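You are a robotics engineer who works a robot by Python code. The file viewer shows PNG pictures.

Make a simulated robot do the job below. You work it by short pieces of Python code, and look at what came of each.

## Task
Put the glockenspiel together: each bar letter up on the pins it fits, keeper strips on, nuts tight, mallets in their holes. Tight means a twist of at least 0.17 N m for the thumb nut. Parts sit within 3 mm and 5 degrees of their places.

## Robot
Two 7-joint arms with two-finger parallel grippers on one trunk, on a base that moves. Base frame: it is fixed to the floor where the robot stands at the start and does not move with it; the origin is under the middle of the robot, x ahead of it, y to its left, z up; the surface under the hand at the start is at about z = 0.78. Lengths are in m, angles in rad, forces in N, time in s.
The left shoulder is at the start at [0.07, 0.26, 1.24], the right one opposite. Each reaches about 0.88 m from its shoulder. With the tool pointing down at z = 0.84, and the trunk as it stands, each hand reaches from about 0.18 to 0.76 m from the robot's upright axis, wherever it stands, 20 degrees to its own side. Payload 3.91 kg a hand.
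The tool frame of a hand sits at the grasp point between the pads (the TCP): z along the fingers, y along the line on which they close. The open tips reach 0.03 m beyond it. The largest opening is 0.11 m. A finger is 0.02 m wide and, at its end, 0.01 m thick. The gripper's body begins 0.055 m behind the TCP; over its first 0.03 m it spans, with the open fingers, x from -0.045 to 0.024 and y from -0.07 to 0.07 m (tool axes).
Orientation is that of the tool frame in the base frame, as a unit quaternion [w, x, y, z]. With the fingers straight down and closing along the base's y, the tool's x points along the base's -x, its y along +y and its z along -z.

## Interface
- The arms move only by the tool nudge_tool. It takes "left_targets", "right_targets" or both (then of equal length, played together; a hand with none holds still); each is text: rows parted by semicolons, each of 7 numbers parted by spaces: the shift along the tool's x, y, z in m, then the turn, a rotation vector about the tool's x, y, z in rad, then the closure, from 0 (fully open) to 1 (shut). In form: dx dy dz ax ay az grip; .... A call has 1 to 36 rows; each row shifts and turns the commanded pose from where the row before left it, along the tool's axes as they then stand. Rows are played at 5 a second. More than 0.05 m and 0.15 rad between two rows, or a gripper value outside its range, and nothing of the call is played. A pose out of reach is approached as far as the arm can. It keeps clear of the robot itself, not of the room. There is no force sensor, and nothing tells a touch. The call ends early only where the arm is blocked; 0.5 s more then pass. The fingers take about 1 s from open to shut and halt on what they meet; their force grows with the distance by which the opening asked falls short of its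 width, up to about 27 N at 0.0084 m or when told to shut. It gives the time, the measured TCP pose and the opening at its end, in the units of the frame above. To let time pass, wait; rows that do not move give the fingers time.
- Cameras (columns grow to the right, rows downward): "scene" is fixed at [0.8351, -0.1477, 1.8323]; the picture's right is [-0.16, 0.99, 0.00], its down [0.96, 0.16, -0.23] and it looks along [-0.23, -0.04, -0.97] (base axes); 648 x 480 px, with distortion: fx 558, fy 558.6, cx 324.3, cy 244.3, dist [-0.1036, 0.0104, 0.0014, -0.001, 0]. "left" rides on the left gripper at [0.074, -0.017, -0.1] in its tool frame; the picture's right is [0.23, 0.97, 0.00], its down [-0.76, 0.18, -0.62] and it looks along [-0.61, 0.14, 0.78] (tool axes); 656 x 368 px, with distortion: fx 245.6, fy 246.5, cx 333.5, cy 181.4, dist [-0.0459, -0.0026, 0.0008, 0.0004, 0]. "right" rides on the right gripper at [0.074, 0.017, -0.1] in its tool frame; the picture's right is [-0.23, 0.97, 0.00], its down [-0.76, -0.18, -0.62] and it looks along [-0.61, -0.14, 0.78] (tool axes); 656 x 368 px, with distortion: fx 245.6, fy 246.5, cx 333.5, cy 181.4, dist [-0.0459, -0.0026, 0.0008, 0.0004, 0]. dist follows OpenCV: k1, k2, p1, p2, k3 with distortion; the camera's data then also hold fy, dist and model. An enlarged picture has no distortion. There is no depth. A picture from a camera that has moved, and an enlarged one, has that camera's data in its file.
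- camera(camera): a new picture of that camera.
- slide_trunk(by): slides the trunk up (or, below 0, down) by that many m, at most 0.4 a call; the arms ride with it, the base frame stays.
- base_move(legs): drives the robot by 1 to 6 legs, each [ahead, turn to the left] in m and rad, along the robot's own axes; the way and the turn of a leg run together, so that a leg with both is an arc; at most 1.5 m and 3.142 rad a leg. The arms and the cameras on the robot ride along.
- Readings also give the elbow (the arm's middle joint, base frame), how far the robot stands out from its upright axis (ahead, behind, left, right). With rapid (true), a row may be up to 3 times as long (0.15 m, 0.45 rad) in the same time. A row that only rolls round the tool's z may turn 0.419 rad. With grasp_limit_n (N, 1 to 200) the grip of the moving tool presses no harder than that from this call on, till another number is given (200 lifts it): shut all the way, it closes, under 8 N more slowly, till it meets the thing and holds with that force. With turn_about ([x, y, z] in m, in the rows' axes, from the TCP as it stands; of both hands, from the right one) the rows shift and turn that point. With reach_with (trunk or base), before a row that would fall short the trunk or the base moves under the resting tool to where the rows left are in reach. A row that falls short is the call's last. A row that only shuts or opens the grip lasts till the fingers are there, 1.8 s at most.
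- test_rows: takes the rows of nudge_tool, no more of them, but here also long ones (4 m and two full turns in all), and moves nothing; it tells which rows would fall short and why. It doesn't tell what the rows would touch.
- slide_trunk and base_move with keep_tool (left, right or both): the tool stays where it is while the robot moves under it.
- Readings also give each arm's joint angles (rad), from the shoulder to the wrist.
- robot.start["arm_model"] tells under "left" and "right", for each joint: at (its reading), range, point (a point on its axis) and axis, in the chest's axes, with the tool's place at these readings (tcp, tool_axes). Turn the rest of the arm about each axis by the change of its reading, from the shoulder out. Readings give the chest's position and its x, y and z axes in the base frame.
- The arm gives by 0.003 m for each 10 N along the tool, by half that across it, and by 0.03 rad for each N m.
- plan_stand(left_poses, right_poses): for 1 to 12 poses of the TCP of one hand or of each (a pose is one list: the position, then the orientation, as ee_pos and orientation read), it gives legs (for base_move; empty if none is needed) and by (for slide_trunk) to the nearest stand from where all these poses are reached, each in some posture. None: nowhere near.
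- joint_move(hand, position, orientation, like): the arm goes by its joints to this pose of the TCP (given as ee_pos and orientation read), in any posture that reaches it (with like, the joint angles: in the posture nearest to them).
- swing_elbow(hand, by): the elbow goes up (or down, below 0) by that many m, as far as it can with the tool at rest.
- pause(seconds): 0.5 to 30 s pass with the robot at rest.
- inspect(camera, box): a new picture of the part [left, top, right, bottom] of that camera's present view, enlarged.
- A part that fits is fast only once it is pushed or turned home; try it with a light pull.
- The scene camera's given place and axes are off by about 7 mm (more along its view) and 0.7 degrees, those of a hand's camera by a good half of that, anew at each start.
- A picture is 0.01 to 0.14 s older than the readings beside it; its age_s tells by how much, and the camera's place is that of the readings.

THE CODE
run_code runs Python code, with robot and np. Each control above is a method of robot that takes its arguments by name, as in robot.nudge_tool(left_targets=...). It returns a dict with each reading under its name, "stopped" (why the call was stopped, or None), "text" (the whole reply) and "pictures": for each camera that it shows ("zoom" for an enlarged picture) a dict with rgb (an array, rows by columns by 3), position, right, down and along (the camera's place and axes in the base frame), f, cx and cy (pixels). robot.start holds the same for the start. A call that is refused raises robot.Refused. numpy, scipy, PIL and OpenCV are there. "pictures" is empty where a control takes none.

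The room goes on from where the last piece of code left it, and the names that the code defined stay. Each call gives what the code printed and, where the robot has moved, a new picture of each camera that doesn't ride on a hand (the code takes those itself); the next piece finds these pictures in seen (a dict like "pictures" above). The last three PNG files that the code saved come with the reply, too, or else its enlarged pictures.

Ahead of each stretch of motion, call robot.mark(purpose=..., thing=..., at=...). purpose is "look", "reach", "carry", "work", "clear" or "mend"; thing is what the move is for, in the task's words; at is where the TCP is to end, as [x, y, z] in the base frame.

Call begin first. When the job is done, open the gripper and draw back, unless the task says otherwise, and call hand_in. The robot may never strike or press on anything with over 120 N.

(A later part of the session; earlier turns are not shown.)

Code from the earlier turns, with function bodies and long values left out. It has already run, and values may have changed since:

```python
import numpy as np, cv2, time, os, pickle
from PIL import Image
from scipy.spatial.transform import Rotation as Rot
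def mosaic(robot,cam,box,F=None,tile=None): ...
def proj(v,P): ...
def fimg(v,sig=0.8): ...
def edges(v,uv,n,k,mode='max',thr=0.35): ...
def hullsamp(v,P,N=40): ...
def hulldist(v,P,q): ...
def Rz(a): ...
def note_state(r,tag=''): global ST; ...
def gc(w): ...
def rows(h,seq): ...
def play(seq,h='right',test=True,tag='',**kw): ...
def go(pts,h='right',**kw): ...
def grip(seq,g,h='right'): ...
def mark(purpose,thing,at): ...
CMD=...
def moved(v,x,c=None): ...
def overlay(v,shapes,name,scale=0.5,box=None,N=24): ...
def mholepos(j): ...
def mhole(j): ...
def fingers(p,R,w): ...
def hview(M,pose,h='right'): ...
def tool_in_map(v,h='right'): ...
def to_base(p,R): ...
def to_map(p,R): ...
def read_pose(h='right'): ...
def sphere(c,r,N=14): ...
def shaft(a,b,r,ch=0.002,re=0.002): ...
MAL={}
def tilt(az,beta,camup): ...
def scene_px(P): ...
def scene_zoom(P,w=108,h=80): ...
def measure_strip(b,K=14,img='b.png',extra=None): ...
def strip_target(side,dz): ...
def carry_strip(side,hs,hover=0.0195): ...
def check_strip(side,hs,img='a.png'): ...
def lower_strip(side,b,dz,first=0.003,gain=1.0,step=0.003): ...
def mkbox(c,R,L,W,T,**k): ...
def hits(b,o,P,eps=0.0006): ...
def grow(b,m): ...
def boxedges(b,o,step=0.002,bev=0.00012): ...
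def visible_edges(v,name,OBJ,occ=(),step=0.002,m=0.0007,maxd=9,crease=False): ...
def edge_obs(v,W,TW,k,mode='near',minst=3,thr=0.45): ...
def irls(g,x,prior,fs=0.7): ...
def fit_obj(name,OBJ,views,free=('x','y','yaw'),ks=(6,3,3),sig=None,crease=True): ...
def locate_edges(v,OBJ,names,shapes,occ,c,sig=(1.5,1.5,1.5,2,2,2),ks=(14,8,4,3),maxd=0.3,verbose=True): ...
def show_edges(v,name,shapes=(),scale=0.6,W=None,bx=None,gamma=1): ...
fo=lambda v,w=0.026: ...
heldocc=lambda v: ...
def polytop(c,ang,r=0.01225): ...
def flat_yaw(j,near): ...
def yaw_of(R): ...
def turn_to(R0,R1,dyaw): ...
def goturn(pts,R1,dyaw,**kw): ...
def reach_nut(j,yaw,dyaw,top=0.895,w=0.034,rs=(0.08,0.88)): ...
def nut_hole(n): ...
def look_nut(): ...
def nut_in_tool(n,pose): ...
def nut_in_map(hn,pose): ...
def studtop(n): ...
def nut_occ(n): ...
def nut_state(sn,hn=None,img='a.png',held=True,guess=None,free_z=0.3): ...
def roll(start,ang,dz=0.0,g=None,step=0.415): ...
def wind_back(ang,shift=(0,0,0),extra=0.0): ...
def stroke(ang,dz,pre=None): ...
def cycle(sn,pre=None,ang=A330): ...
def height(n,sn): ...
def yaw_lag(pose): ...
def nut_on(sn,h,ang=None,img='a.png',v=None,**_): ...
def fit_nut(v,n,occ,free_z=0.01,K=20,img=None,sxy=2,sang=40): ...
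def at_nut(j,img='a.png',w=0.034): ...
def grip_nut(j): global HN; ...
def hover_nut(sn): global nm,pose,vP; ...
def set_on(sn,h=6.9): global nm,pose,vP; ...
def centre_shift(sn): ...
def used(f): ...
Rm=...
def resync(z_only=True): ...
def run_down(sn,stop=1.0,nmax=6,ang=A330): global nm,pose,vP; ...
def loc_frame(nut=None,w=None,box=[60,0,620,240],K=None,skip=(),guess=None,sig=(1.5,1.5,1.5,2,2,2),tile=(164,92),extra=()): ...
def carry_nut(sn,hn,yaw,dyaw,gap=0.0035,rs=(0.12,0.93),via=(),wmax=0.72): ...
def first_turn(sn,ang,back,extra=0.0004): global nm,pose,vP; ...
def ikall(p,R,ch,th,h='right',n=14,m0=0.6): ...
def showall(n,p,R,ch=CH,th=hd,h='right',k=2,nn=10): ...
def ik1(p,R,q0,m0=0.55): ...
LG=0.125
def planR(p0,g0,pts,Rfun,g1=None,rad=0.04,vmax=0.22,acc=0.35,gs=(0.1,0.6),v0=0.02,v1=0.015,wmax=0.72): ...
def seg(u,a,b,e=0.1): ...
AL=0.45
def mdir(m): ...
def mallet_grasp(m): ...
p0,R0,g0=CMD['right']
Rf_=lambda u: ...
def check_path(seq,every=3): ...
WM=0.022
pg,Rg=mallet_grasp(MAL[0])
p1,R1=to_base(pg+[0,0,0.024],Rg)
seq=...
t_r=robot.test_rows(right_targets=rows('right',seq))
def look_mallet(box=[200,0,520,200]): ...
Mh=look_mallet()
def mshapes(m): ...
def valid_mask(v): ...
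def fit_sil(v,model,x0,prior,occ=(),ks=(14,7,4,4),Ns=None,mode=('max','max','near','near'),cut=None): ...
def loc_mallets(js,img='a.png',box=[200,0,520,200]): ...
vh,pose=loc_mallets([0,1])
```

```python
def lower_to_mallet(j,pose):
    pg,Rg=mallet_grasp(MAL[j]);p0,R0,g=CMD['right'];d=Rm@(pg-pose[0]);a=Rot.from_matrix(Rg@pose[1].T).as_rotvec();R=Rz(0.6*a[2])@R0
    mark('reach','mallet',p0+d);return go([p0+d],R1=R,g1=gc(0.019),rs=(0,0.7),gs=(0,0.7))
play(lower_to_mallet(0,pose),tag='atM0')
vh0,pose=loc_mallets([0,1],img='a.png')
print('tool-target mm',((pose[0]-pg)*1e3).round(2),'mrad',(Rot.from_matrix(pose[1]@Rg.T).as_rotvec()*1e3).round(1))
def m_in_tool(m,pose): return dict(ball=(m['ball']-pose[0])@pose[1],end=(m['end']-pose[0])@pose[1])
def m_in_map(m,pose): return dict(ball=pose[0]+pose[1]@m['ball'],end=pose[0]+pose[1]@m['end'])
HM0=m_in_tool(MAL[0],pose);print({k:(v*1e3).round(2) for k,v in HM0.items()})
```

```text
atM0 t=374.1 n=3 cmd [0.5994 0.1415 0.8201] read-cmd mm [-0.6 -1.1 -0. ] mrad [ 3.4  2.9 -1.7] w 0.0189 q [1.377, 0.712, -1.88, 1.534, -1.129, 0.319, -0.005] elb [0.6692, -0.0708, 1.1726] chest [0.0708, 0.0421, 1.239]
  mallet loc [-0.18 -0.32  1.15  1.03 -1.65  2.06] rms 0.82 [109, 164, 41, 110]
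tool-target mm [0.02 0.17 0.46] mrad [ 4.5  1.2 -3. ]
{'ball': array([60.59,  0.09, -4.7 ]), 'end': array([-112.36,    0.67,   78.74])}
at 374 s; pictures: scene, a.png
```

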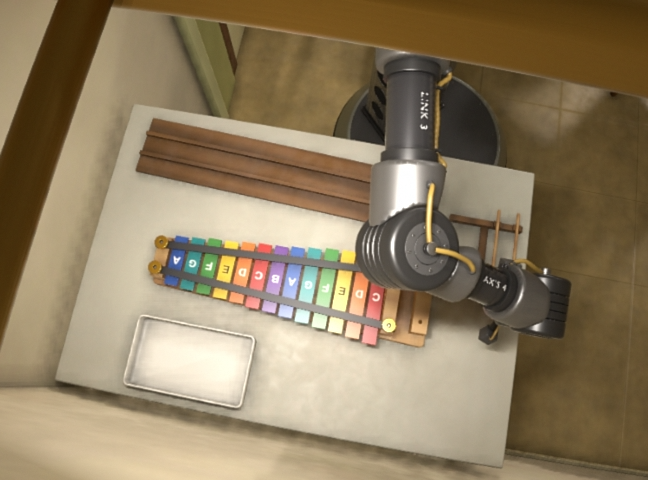

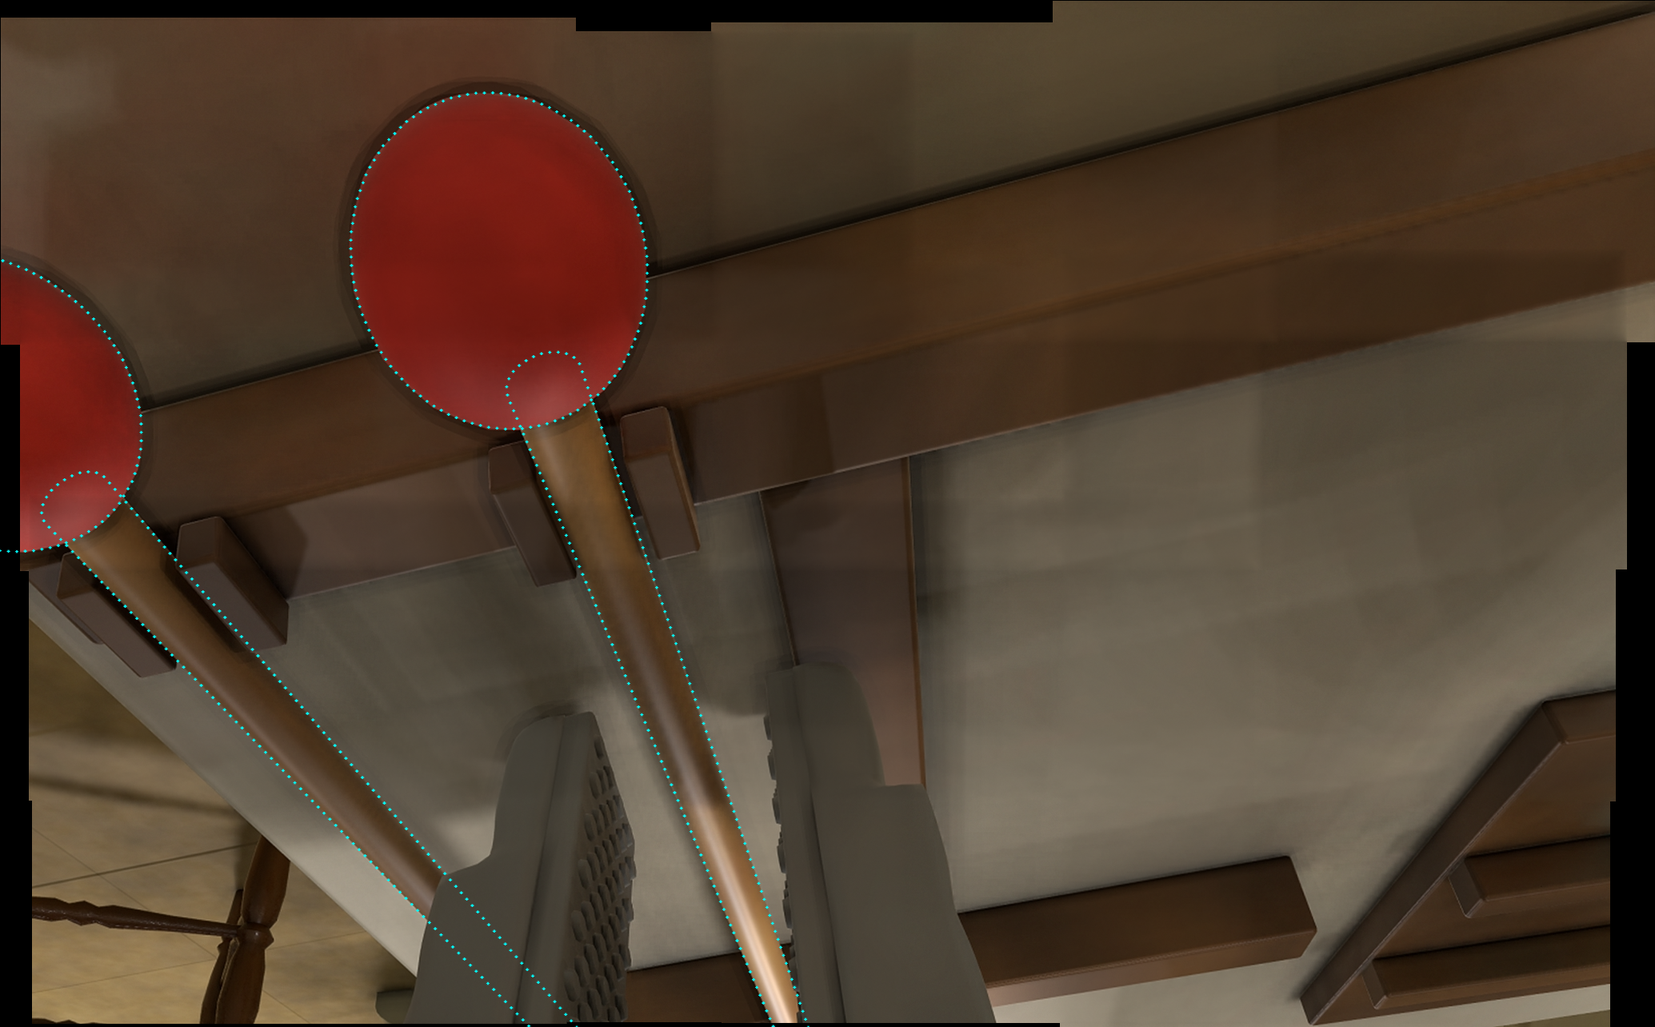

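```python
def fit_held(hm,M=None,img='a.png',w=None,sig=(1.5,1.0,1.5,8,8),verbose=True):
    M=look_mallet([220,0,470,200]) if M is None else M;I_=(np.zeros(3),np.eye(3));v=hview(M,I_);d=mdir(hm);G=hm['end']-d*LG;n=np.cross(d,[0,1,0]);n/=np.linalg.norm(n);y=np.cross(n,d);sig=np.array(sig,float)
    def mk(x):
        Rr=Rot.from_rotvec((y*x[3]+n*x[4])*1e-3).as_matrix();t=(d*x[0]+y*x[1]+n*x[2])*1e-3
        return {k:G+t+Rr@(hm[k]-G) for k in('ball','end')}
    occ=fingers(*I_,ST['right_grip_width'] if w is None else w)[:2]
    x,e,nq=fit_sil(v,lambda x:(v,mshapes(mk(x))),np.zeros(5),lambda x:x/sig,occ=occ,Ns=[160,300])
    o=mk(x)
    if verbose: print('  held fit (along,side,up,pitch,yaw)',x.round(2),'rms %.2f'%e,nq,{k:(a*1e3).round(2) for k,a in o.items()})
    if img: overlay(v,mshapes(o),img,0.8)
    return o
Mb=look_mallet([220,0,470,200]);HMb=fit_held(HM0,Mb,img=None)
mark('reach','mallet',CMD['right'][0]);play(grip([],1.0),tag='gripM0',grasp_limit_n=10,test=False)
HM=fit_held(HM0)
```

```text
held fit (along,side,up,pitch,yaw) [-0.12  0.15  0.83 -9.98  2.33] rms 1.11 [146, 203] {'ball': array([60.62,  0.09, -4.9 ]), 'end': array([-113.15,    1.11,   76.82])}
gripM0 t=376.0 n=1 cmd [0.5994 0.1415 0.8201] read-cmd mm [-0.6 -0.6 -0.3] mrad [ 3.5  5.3 -1.7] w 0.0049 q [1.377, 0.71, -1.878, 1.531, -1.131, 0.323, -0.009] elb [0.6668, -0.067, 1.1723] chest [0.0707, 0.042, 1.239]
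  held fit (along,side,up,pitch,yaw) [-0.36 -0.48 -0.11  7.22 -5.  ] rms 0.62 [146, 100] {'ball': array([60.74, -0.05, -5.19]), 'end': array([-111.6 ,   -0.43,   79.5 ])}
at 376 s; pictures: scene, a.png
```

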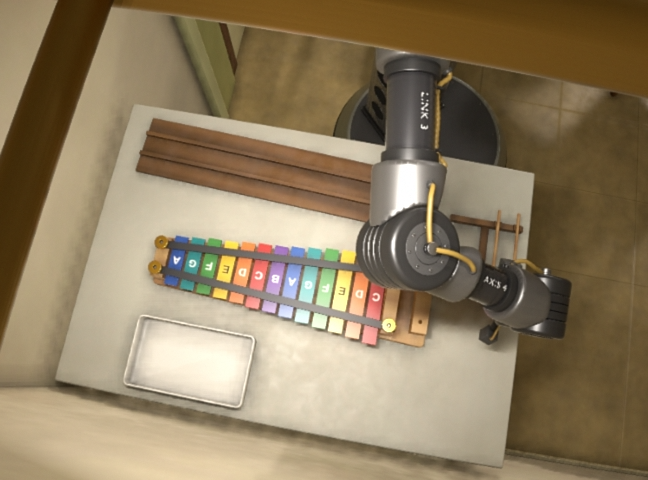

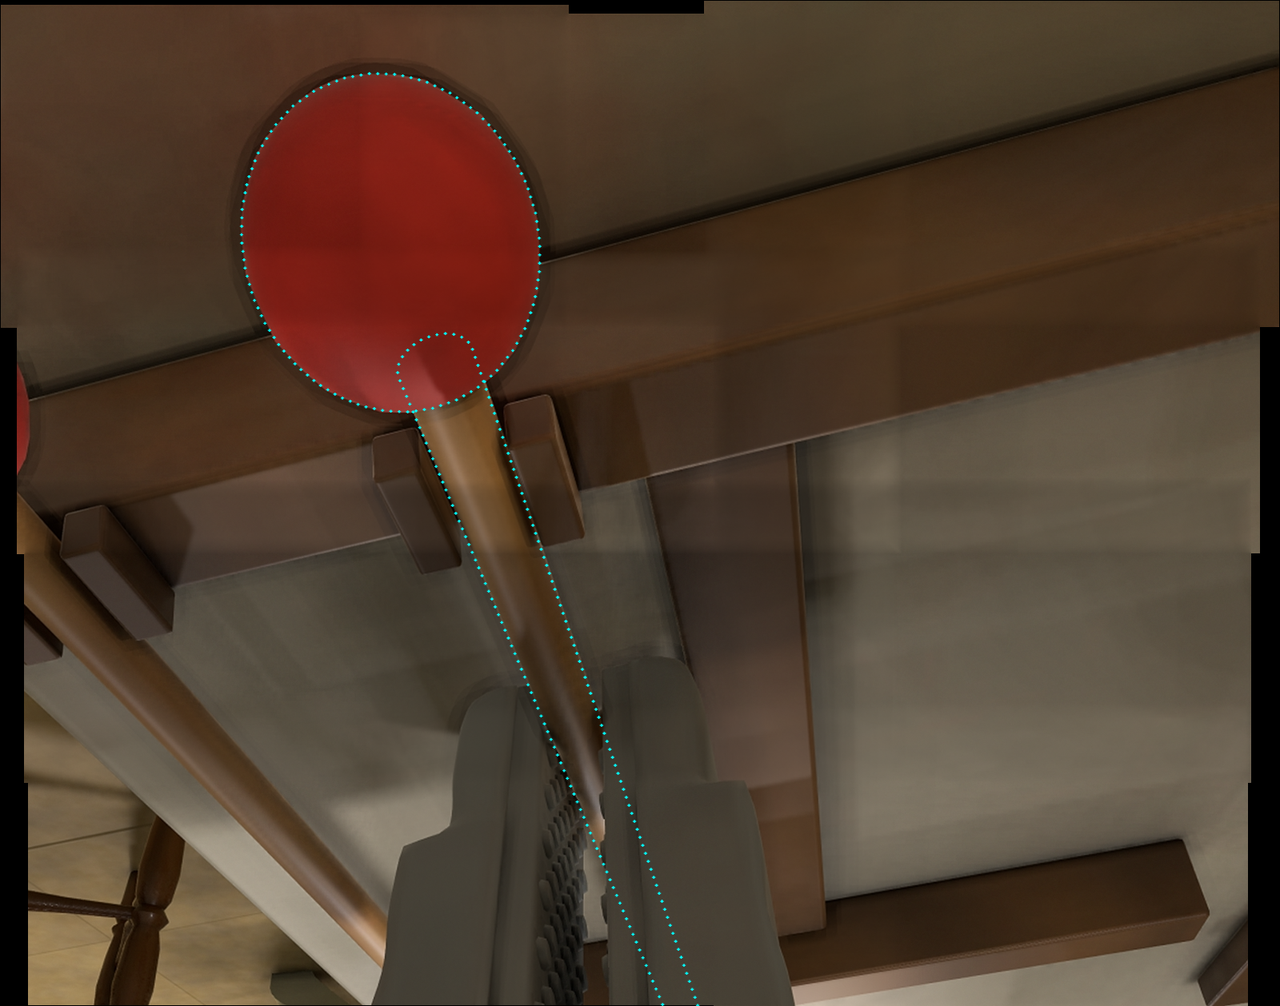

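```python
HM=dict(ball=np.array([60.7,0,-5.1])*1e-3,end=np.array([-112.25,0,78.4])*1e-3)
def minrot(a,b):
    c=np.cross(a,b);s=np.linalg.norm(c);return Rot.from_rotvec(c/max(s,1e-12)*np.arctan2(s,a@b)).as_matrix()
def upright(hm,j,az,dz):
    R=tilt(az,np.pi/2-AL,True);R=minrot(R@mdir(hm),np.array([0,0,-1.]))@R;return mholepos(j)+[0,0,dz]-R@hm['end'],R
def carry_mallet(hm,j,az,via,pitch=(0.10,0.72),yawr=(0.18,0.88),dz=0.005,over=0.022,rad=None):
    p1,R1=to_base(*upright(hm,j,az,dz));p0,R0,g0=CMD['right'];yax=R0[:,1]
    Rp=Rot.from_rotvec(yax*np.pi/2).as_matrix();assert (Rp@R0@mdir(hm))[2]<-0.99
    a=turn_to(Rp@R0,R1,az) if False else Rot.from_matrix(R1@(Rp@R0).T).as_rotvec()[2]
    rest=Rot.from_matrix((Rz(a)@Rp@R0).T@R1).as_rotvec()
    Rf=lambda u:Rz(a*seg(u,*yawr,0.2))@Rot.from_rotvec(yax*np.pi/2*seg(u,*pitch,0.2)).as_matrix()@R0@Rot.from_rotvec(rest*seg(u,0.2,0.8)).as_matrix()
    pts=[p0+[0,0,0.05]]+[np.array(q) for q in via]+[p1+[0,0,over],p1]
    return planR(p0,g0,pts,Rf,rad=rad or [(0.03,0.05)]+[0.08]*len(via)+[(0.04,0.016)],wmax=0.62)
HANDPTS=np.array([[x,y,z] for x in(-.045,.024) for y in(-.07,0,.07) for z in(-.055,-.085)]+[[x,y,0.03] for x in(-.01,.01) for y in(-.02,.02)]+[[0.074+a,0.017+b,-0.1+c] for a in(-.02,.025) for b in(-.025,.025) for c in(-.025,.02)])
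def report(seq,hm,every=2):
    for k,(p_,R_k,g_) in enumerate(seq):
        if k%every==0 or k==len(seq)-1:
            pm_,Rk=to_map(p_,R_k);m=m_in_map(hm,(pm_,Rk));print(k,'tcp',pm_.round(3),'tip',m['end'].round(3),'ball',m['ball'].round(3),'wrist',(pm_-Rk[:,2]*0.27).round(2),'low %.3f'%(HANDPTS@Rk.T+pm_)[:,2].min())
seq=carry_mallet(HM,1,1.25,[[0.645,0.085,0.985]])
print(len(seq));report(seq,HM)
print(robot.test_rows(right_targets=rows('right',seq))['text'])
```

```text
23
0 tcp [0.598 0.142 0.833] tip [0.463 0.145 0.811] ball [0.655 0.141 0.811] wrist [0.72 0.14 1.08] low 0.802
2 tcp [0.603 0.136 0.877] tip [0.47  0.139 0.842] ball [0.661 0.135 0.86 ] wrist [0.7  0.13 1.13] low 0.845
4 tcp [0.609 0.128 0.899] tip [0.488 0.123 0.834] ball [0.67  0.131 0.897] wrist [0.64 0.13 1.17] low 0.868
6 tcp [0.615 0.121 0.916] tip [0.512 0.103 0.828] ball [0.675 0.131 0.927] wrist [0.59 0.12 1.18] low 0.885
8 tcp [0.622 0.113 0.932] tip [0.541 0.086 0.824] ball [0.676 0.13  0.954] wrist [0.55 0.09 1.19] low 0.900
10 tcp [0.629 0.104 0.947] tip [0.573 0.077 0.825] ball [0.674 0.126 0.981] wrist [0.51 0.05 1.19] low 0.916
12 tcp [0.636 0.093 0.961] tip [0.607 0.073 0.829] ball [0.672 0.118 1.004] wrist [ 0.49 -0.    1.17] low 0.932
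14 tcp [0.645 0.081 0.973] tip [0.639 0.075 0.837] ball [0.67  0.104 1.024] wrist [ 0.49 -0.06  1.14] low 0.947
16 tcp [0.656 0.065 0.984] tip [0.665 0.078 0.848] ball [0.671 0.084 1.04 ] wrist [ 0.51 -0.12  1.11] low 0.961
18 tcp [0.672 0.039 0.992] tip [0.681 0.059 0.856] ball [0.681 0.059 1.048] wrist [ 0.57 -0.18  1.11] low 0.970
20 tcp [ 0.697 -0.001  0.991] tip [0.704 0.019 0.856] ball [0.704 0.019 1.048] wrist [ 0.62 -0.23  1.11] low 0.969
22 tcp [ 0.702 -0.009  0.974] tip [0.709 0.011 0.839] ball [0.709 0.011 1.031] wrist [ 0.63 -0.24  1.09] low 0.952
every row is in reach
at 376 s; pictures: scene
```

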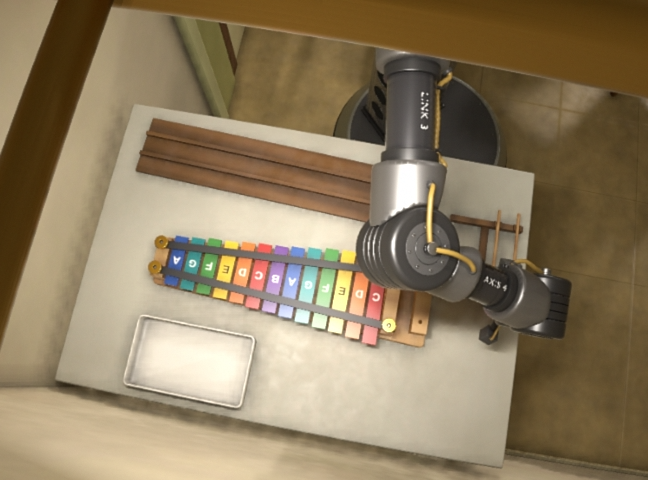

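```python
SHO=np.array([0.297,-0.104,1.24])
def wr_dist(seq): return np.array([np.linalg.norm(p_-R_k[:,2]*0.272-SHO) for p_,R_k,g_ in seq])
for via,pi_,ya_ in [([0.68,0.10,0.975],(0.13,0.80),(0.10,0.72)),([0.69,0.11,0.975],(0.15,0.85),(0.10,0.70)),([0.66,0.10,0.975],(0.15,0.85),(0.10,0.65))]:
    seq=carry_mallet(HM,1,1.25,[via],pitch=pi_,yawr=ya_);print(via,len(seq),wr_dist(seq).round(2))
seq=carry_mallet(HM,1,1.25,[[0.685,0.105,0.975]],pitch=(0.14,0.84),yawr=(0.10,0.72));print(wr_dist(seq).min());report(seq,HM,1)
print(robot.test_rows(right_targets=rows('right',seq))['text'])
```

```text
[0.68, 0.1, 0.975] 24 [0.51 0.51 0.5  0.49 0.47 0.45 0.43 0.41 0.39 0.37 0.35 0.33 0.31 0.3  0.3  0.3  0.31 0.33 0.34 0.36 0.37 0.38 0.39 0.39]
[0.69, 0.11, 0.975] 24 [0.51 0.51 0.51 0.5  0.49 0.48 0.46 0.44 0.42 0.4  0.38 0.36 0.34 0.33 0.33 0.33 0.33 0.34 0.35 0.36 0.37 0.38 0.39 0.39]
[0.66, 0.1, 0.975] 24 [0.51 0.51 0.51 0.5  0.49 0.47 0.45 0.43 0.41 0.38 0.36 0.35 0.33 0.32 0.32 0.32 0.32 0.32 0.33 0.35 0.36 0.38 0.39 0.39]
0.316392866247761
0 tcp [0.598 0.142 0.833] tip [0.463 0.145 0.811] ball [0.655 0.141 0.811] wrist [0.72 0.14 1.08] low 0.802
1 tcp [0.6   0.141 0.856] tip [0.465 0.144 0.834] ball [0.657 0.14  0.834] wrist [0.72 0.14 1.1 ] low 0.825
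2 tcp [0.607 0.138 0.876] tip [0.472 0.131 0.852] ball [0.664 0.141 0.856] wrist [0.72 0.14 1.12] low 0.845
3 tcp [0.614 0.135 0.889] tip [0.482 0.115 0.856] ball [0.671 0.145 0.872] wrist [0.71 0.15 1.14] low 0.857
4 tcp [0.62  0.133 0.898] tip [0.494 0.101 0.854] ball [0.677 0.148 0.885] wrist [0.69 0.15 1.16] low 0.866
5 tcp [0.625 0.13  0.906] tip [0.507 0.089 0.851] ball [0.683 0.15  0.899] wrist [0.68 0.15 1.17] low 0.874
6 tcp [0.631 0.128 0.913] tip [0.522 0.079 0.847] ball [0.687 0.153 0.912] wrist [0.66 0.14 1.18] low 0.882
7 tcp [0.637 0.125 0.92 ] tip [0.538 0.071 0.844] ball [0.691 0.154 0.925] wrist [0.64 0.13 1.19] low 0.890
8 tcp [0.644 0.123 0.928] tip [0.555 0.064 0.841] ball [0.694 0.156 0.937] wrist [0.63 0.11 1.2 ] low 0.897
9 tcp [0.649 0.119 0.935] tip [0.573 0.059 0.839] ball [0.696 0.156 0.95 ] wrist [0.61 0.09 1.2 ] low 0.904
10 tcp [0.655 0.116 0.942] tip [0.591 0.055 0.838] ball [0.697 0.155 0.963] wrist [0.6  0.07 1.2 ] low 0.911
11 tcp [0.661 0.111 0.949] tip [0.608 0.053 0.837] ball [0.698 0.152 0.975] wrist [0.6  0.04 1.2 ] low 0.917
12 tcp [0.666 0.106 0.956] tip [0.625 0.053 0.837] ball [0.698 0.148 0.986] wrist [0.6  0.01 1.2 ] low 0.924
13 tcp [0.672 0.101 0.962] tip [0.641 0.053 0.837] ball [0.698 0.143 0.997] wrist [ 0.6  -0.02  1.19] low 0.931
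14 tcp [0.676 0.094 0.967] tip [0.655 0.054 0.838] ball [0.698 0.135 1.007] wrist [ 0.6  -0.05  1.19] low 0.937
15 tcp [0.681 0.086 0.973] tip [0.668 0.057 0.84 ] ball [0.698 0.125 1.017] wrist [ 0.61 -0.08  1.18] low 0.944
16 tcp [0.685 0.077 0.978] tip [0.679 0.06  0.842] ball [0.698 0.112 1.026] wrist [ 0.62 -0.11  1.16] low 0.950
17 tcp [0.689 0.065 0.982] tip [0.689 0.064 0.846] ball [0.699 0.095 1.035] wrist [ 0.62 -0.14  1.14] low 0.957
18 tcp [0.693 0.048 0.987] tip [0.698 0.062 0.851] ball [0.701 0.071 1.042] wrist [ 0.62 -0.18  1.12] low 0.963
19 tcp [0.697 0.021 0.991] tip [0.704 0.042 0.856] ball [0.704 0.042 1.048] wrist [ 0.62 -0.21  1.11] low 0.969
20 tcp [ 0.701 -0.     0.991] tip [0.708 0.021 0.855] ball [0.708 0.021 1.047] wrist [ 0.62 -0.23  1.11] low 0.969
21 tcp [ 0.702 -0.009  0.981] tip [0.709 0.011 0.846] ball [0.709 0.011 1.038] wrist [ 0.63 -0.24  1.1 ] low 0.959
22 tcp [ 0.702 -0.009  0.974] tip [0.709 0.011 0.839] ball [0.709 0.011 1.031] wrist [ 0.63 -0.24  1.09] low 0.952
every row is in reach
at 376 s; pictures: scene
```

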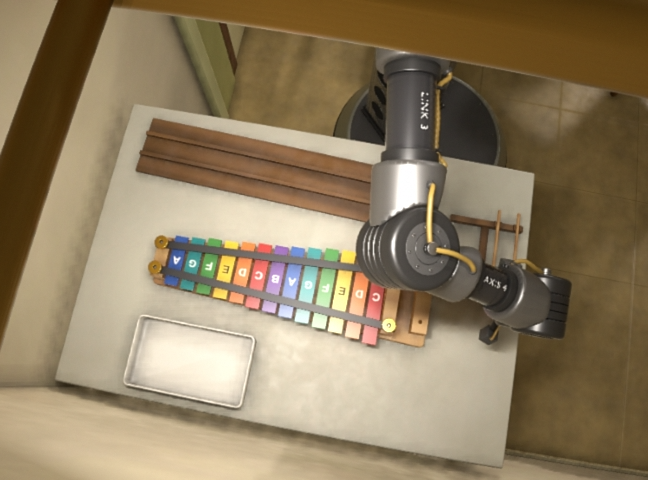

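```python
seq=carry_mallet(HM,1,1.25,[[0.685,0.105,0.978]],pitch=(0.14,0.84),yawr=(0.10,0.72),dz=0.0065)
mark('carry','mallet',seq[-1][0]);play(seq,tag='hovH1')
pose=to_map(*read_pose());m_=m_in_map(HM,pose)
vz=scene_zoom(mholepos(1)+[0.005,0,0.03])
overlay(vz,[mhole(1),mhole(0),shaft(m_['end'],m_['ball'],0.00295)],'a.png',2.0)
Mh=mosaic(robot,'right',[60,0,620,260],tile=(164,92));vh=hview(Mh,pose)
overlay(vh,[mhole(0),mhole(1)]+mshapes(m_),'b.png',0.6)
```

```text
hovH1 t=381.1 n=23 cmd [ 0.7037 -0.0097  0.9738] read-cmd mm [-1.3 -0.1 -0.4] mrad [3.6 0.1 0.6] w 0.0054 q [1.374, 1.709, -2.049, 2.094, 0.122, 0.075, -1.936] elb [0.5311, -0.4016, 1.2291] chest [0.0721, 0.0426, 1.2379]
at 381 s; pictures: scene, a.png, b.png
```

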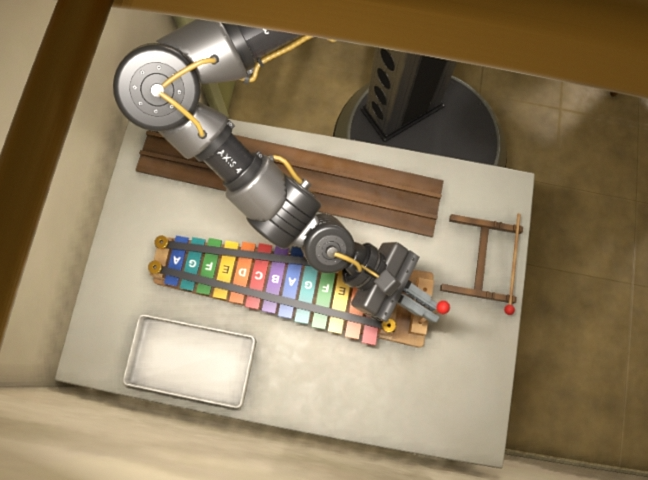

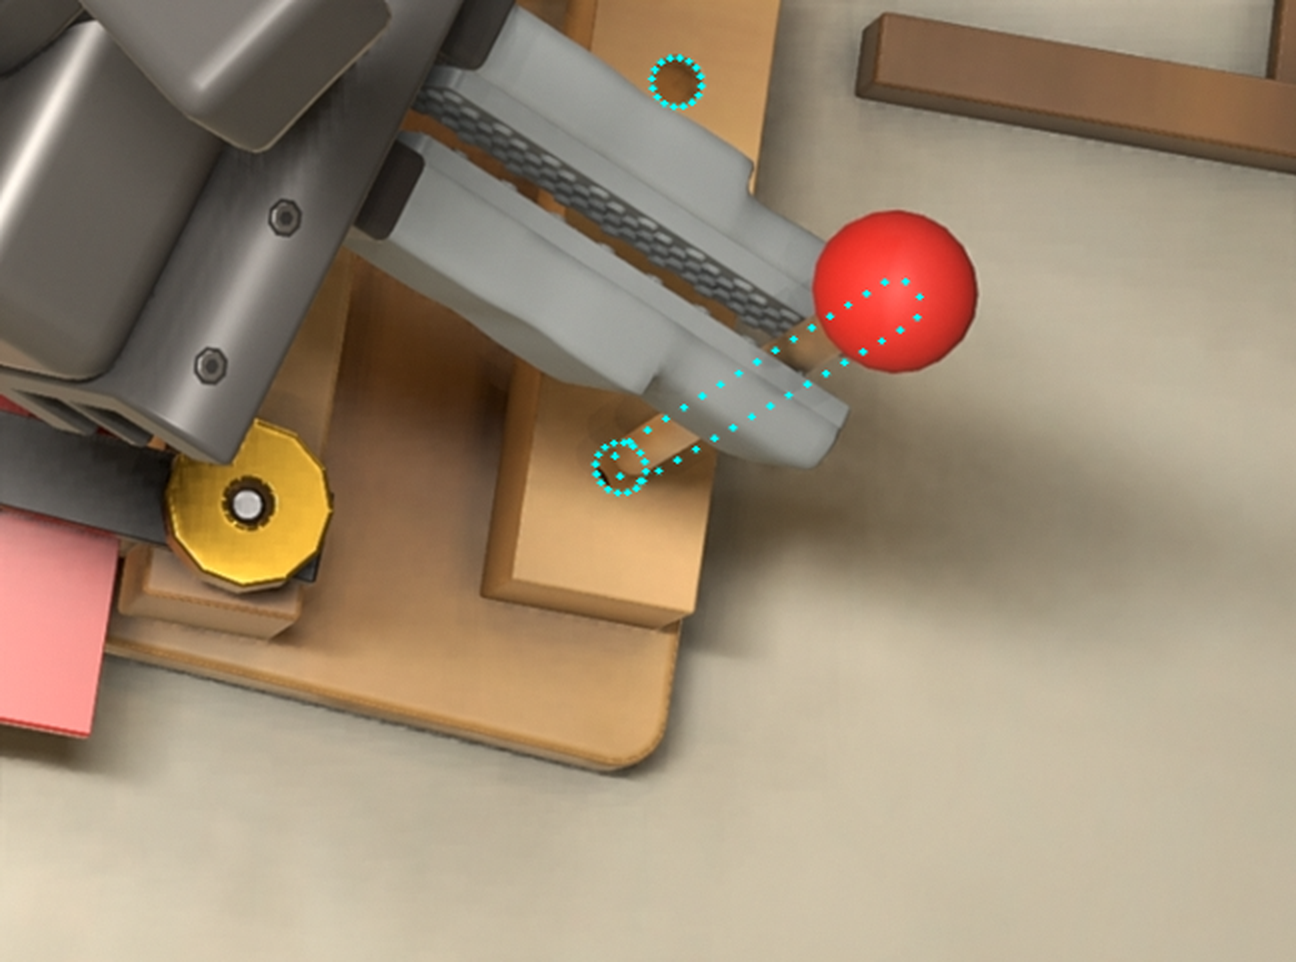

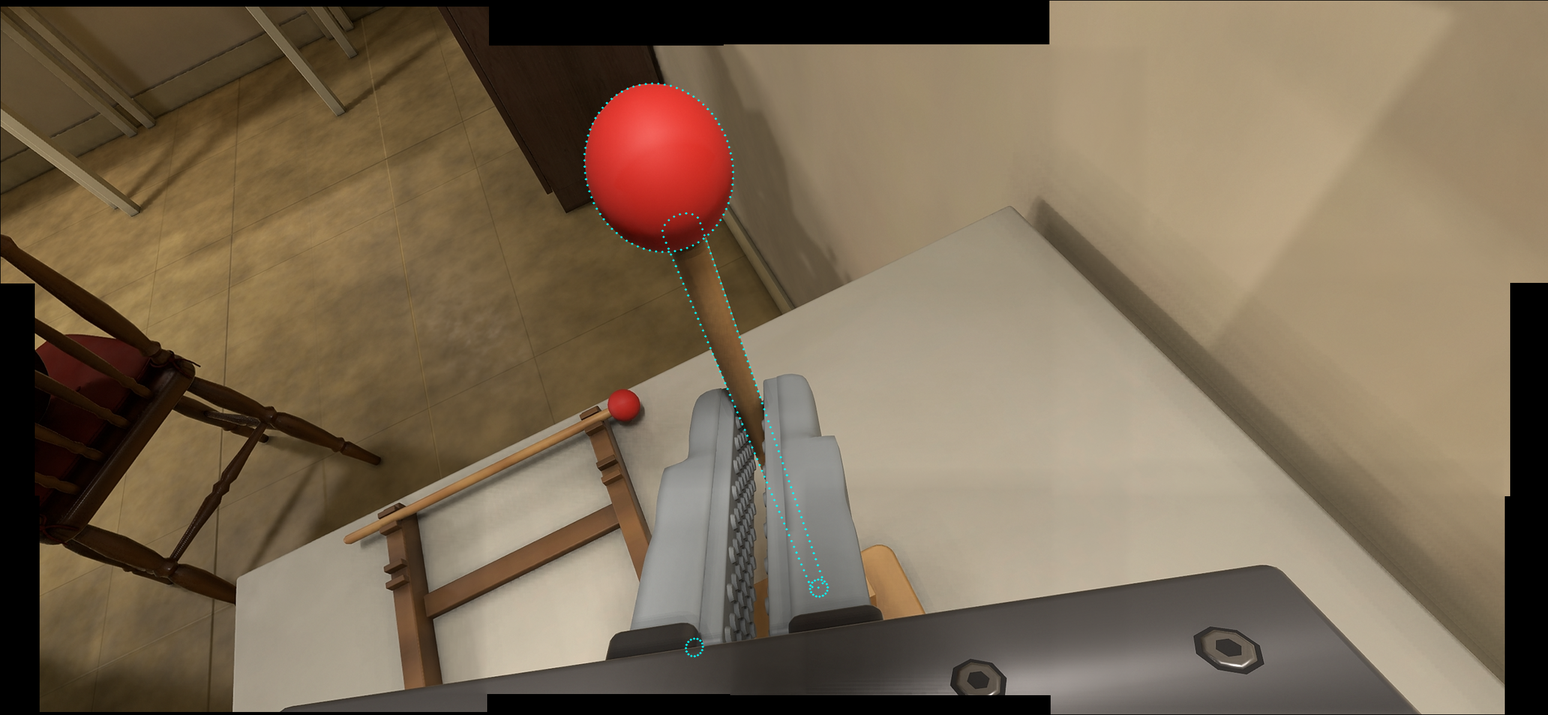

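```python
def scene_avg(P,n=5):
    vs_=[scene_zoom(P) for k in range(n)];v=vs_[0];v['rgb']=np.mean([a['rgb'].astype(float) for a in vs_],0).round().astype(np.uint8);return v
def crop_big(v,c,hw,shapes,name,s=10,pts=()):
    l,t=int(c[0]-hw),int(c[1]-hw);im=cv2.resize(v['rgb'][t:t+2*hw,l:l+2*hw],None,fx=s,fy=s,interpolation=cv2.INTER_CUBIC).astype(float)
    lo,hi=np.percentile(im,0.5),np.percentile(im,99.8);im=np.clip((im-lo)/(hi-lo)*255,0,255).astype(np.uint8);im2=im.copy()
    for P_ in shapes:
        uv,n=hullsamp(v,P_,int(max(40,np.ptp(proj(v,P_),axis=0).max()*1.2)))
        for a in uv: cv2.circle(im2,tuple(np.round((a-[l,t]+0.5)*s*16-8).astype(int).tolist()),24,(0,255,255),-1,cv2.LINE_AA,4)
    for a in pts: cv2.drawMarker(im2,tuple(np.round((proj(v,a)-[l,t]+0.5)*s).astype(int).tolist()),(255,0,255),cv2.MARKER_CROSS,14,1)
    Image.fromarray(np.hstack([im,im2])).save(name)
from PIL import Image
vz=scene_avg(mholepos(1)+[0.005,0,0.03])
crop_big(vz,proj(vz,mholepos(1))+[12,-6],38,[mhole(1),shaft(m_['end'],m_['ball'],0.00295)],'a.png',pts=[mholepos(1),m_['end']])
x,e,nq=fit_sil(vz,lambda x:(vz,[sphere(m_['ball']+np.r_[x,0]*1e-3,0.00989)]),[0,0],lambda x:x/5,ks=(8,4,3,3));print('ball shift',x,e)
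print(m_,(m_['end']-mholepos(1))*1e3)
HMc=fit_held(HM,img=None)
```

```text
ball shift [-1.4108 -0.413 ] 0.22826086337899815
{'ball': array([0.709 , 0.0111, 1.0328]), 'end': array([0.709 , 0.0118, 0.8407])} [-0.0214  0.4851  6.574 ]
  held fit (along,side,up,pitch,yaw) [ 0.03  0.25 -0.02 -0.54  2.83] rms 0.96 [146, 99] {'ball': array([60.7 ,  0.06, -5.04]), 'end': array([-112.3 ,    0.61,   78.37])}
at 381 s; pictures: a.png
```

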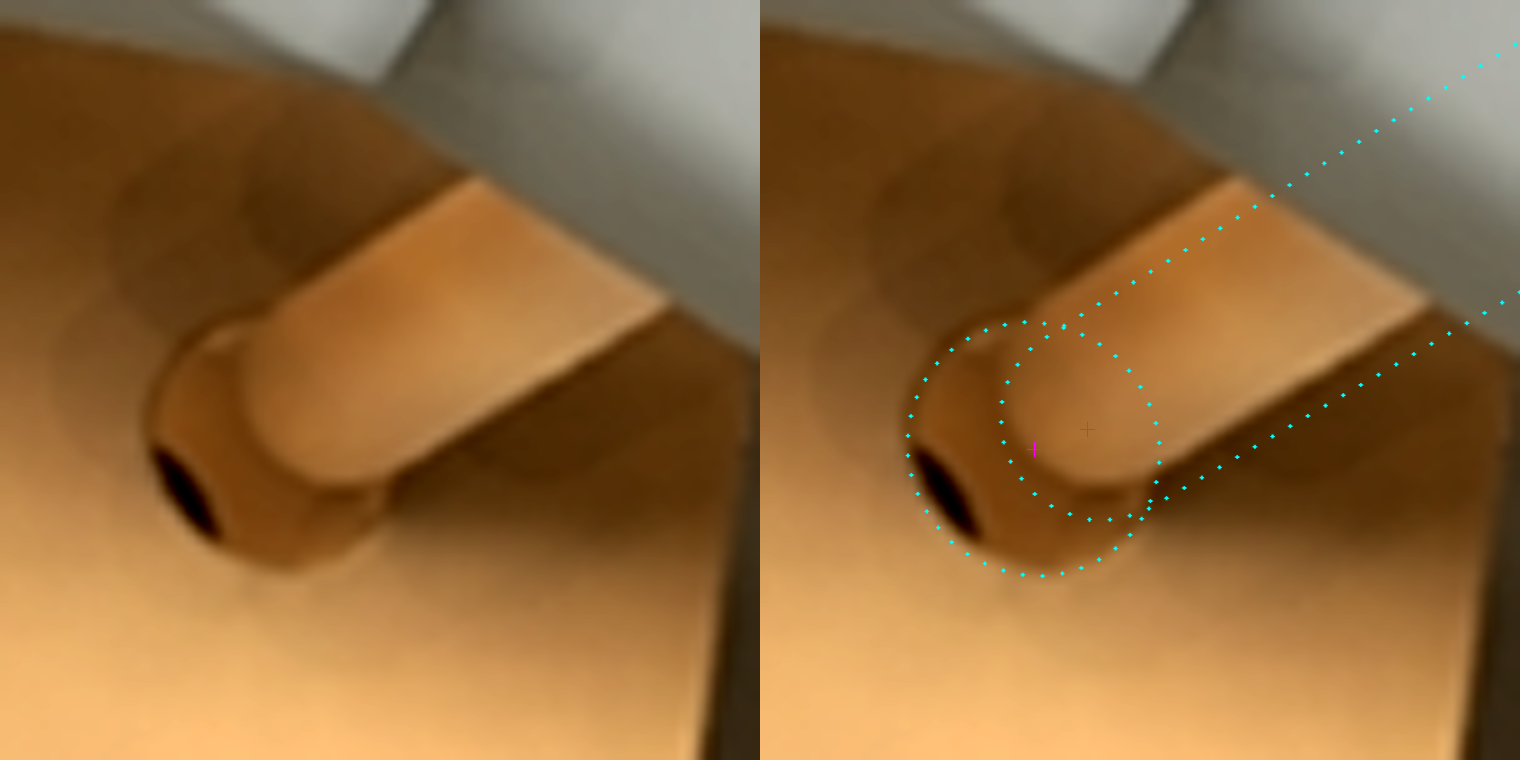

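```python
p0,R0,g0=CMD['right'];pe=p0+[0.00075,-0.0004,0]
seq=[(pe+[0,0,-z_],R0,g0) for z_ in(0.002,0.006,0.011,0.0165)]
mark('carry','mallet',pe-[0,0,0.039]);play(seq,tag='inH1')
pose=to_map(*read_pose());m_=m_in_map(HM,pose)
vz=scene_avg(mholepos(1)+[0.005,0,0.03],3)
crop_big(vz,proj(vz,mholepos(1))+[12,-6],38,[mhole(1)],'a.png')
x,e,nq=fit_sil(vz,lambda x:(vz,[sphere(m_['ball']+np.r_[x,0]*1e-3,0.00989)]),[0,0],lambda x:x/5,ks=(8,4,3,3));print('ball',(m_['ball']-mholepos(1))*1e3+np.r_[x,0],e)
HMc=fit_held(HM,img=None)
```

```text
inH1 t=382.4 n=4 cmd [ 0.7045 -0.0101  0.9573] read-cmd mm [-0.8 -0.5 -0.5] mrad [3.6 0.1 0.6] w 0.0054 q [1.344, 1.676, -2.089, 2.063, 0.19, 0.082, -1.951] elb [0.5389, -0.3945, 1.2274] chest [0.0721, 0.0426, 1.2379]
ball [ -0.4843  -1.2167 182.1242] 0.23454417217458484
  held fit (along,side,up,pitch,yaw) [ 0.04  0.17 -0.18  1.65  1.55] rms 1.12 [146, 100] {'ball': array([60.7 ,  0.06, -5.02]), 'end': array([-112.11,    0.36,   78.76])}
at 382 s; pictures: scene, a.png
```

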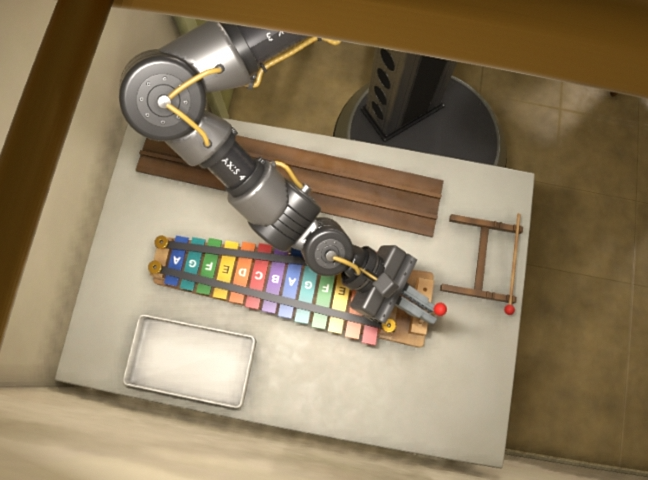

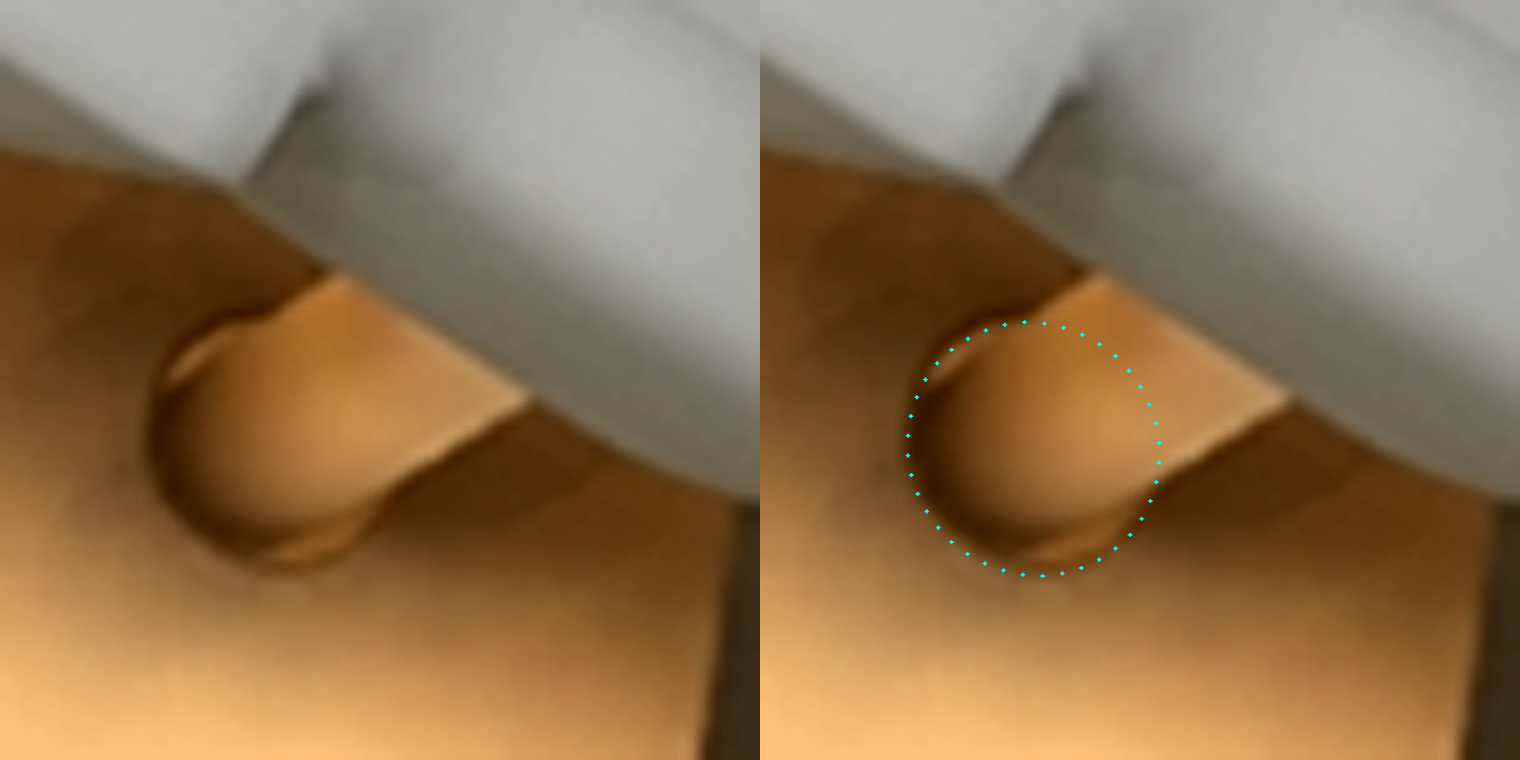

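```python
p0,R0,g0=CMD['right']
seq=[(p0+[0,0.0002,-z_],R0,g0) for z_ in(0.005,0.012,0.018,0.0215,0.0235)]
mark('carry','mallet',seq[-1][0]);play(seq,tag='downH1')
HMc=fit_held(HM,img='b.png')
def ball_seen(m_):
    vz=scene_avg(m_['ball'],3)
    x,e,nq=fit_sil(vz,lambda x:(vz,[sphere(m_['ball']+np.r_[x,0]*1e-3,0.00989)]),[0,0],lambda x:x/5,ks=(8,4,3,3));return m_['ball']+np.r_[x,0]*1e-3
pose=to_map(*read_pose());m_=m_in_map(HMc,pose);print('ball',(ball_seen(m_)-mholepos(1))*1e3,'tip',(m_['end']-mholepos(1))*1e3)
```

```text
downH1 t=383.7 n=5 cmd [ 0.7045 -0.0099  0.9338] read-cmd mm [ 0.9 -0.2 -0.4] mrad [ 5.4 -0.7 -1.4] w 0.0054 q [1.297, 1.621, -2.143, 2.018, 0.295, 0.087, -1.969] elb [0.5538, -0.3815, 1.2228] chest [0.0721, 0.0426, 1.2379]
  held fit (along,side,up,pitch,yaw) [ 0.04  0.21  0.48 -7.99  2.41] rms 1.08 [146, 99] {'ball': array([60.69,  0.05, -5.03]), 'end': array([-112.92,    0.51,   77.09])}
ball [ -0.3717  -0.7565 158.6295] tip [  0.8417  -1.074  -33.4216]
at 384 s; pictures: scene, b.png
```

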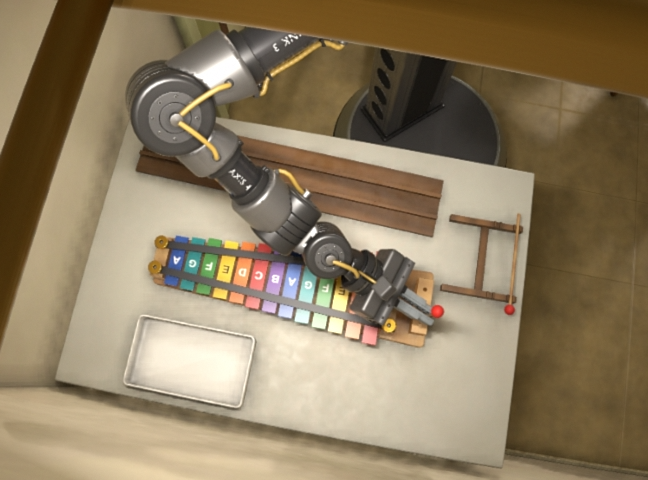

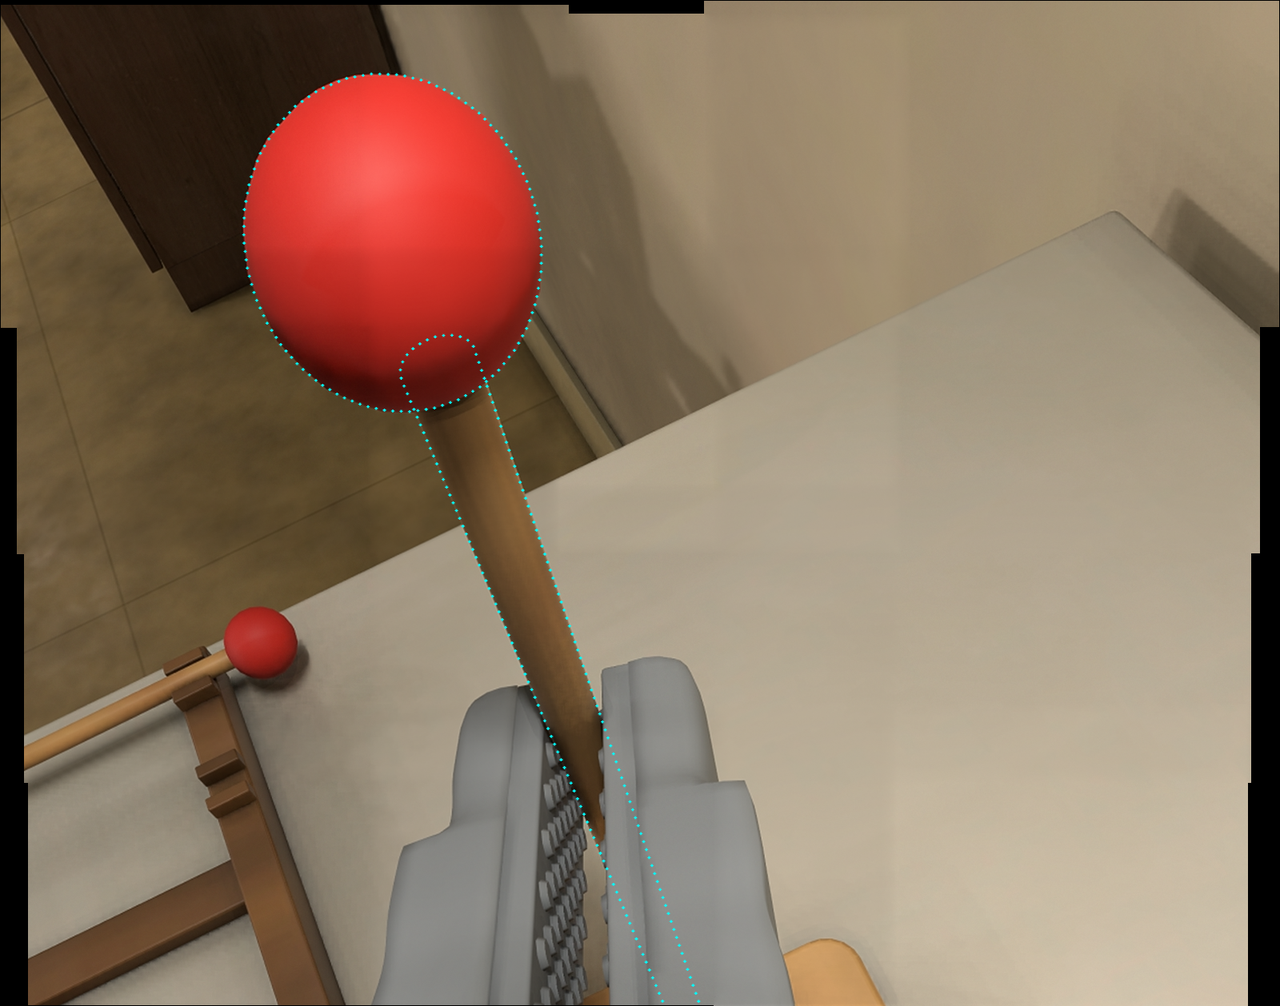

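```python
p0,R0,g0=CMD['right']
seq=[(p0+[0,0,-z_],R0,g0) for z_ in(0.002,0.0035)]
mark('work','mallet',seq[-1][0]);play(seq,tag='homeH1')
HMc=fit_held(HM,img=None)
pose=to_map(*read_pose());m_=m_in_map(HMc,pose);print('ball',(ball_seen(m_)-mholepos(1))*1e3,'tip',(m_['end']-mholepos(1))*1e3)
```

```text
homeH1 t=384.4 n=2 cmd [ 0.7045 -0.0099  0.9303] read-cmd mm [-1.1 -0.5  3.5] mrad [ 7.  -2.9 -1.1] w 0.0054 q [1.29, 1.618, -2.149, 2.012, 0.311, 0.091, -1.972] elb [0.5527, -0.3817, 1.2202] chest [0.0704, 0.0414, 1.2368]
  held fit (along,side,up,pitch,yaw) [ 0.01  0.17  0.27 -8.29  2.33] rms 1.11 [146, 100] {'ball': array([60.82,  0.02, -4.84]), 'end': array([-112.82,    0.47,   77.23])}
ball [ -1.6316  -0.4676 155.2066] tip [  1.1424  -0.6781 -36.8445]
at 384 s; pictures: scene, 1829_zoom.png, 1830_zoom.png, 1831_zoom.png
```

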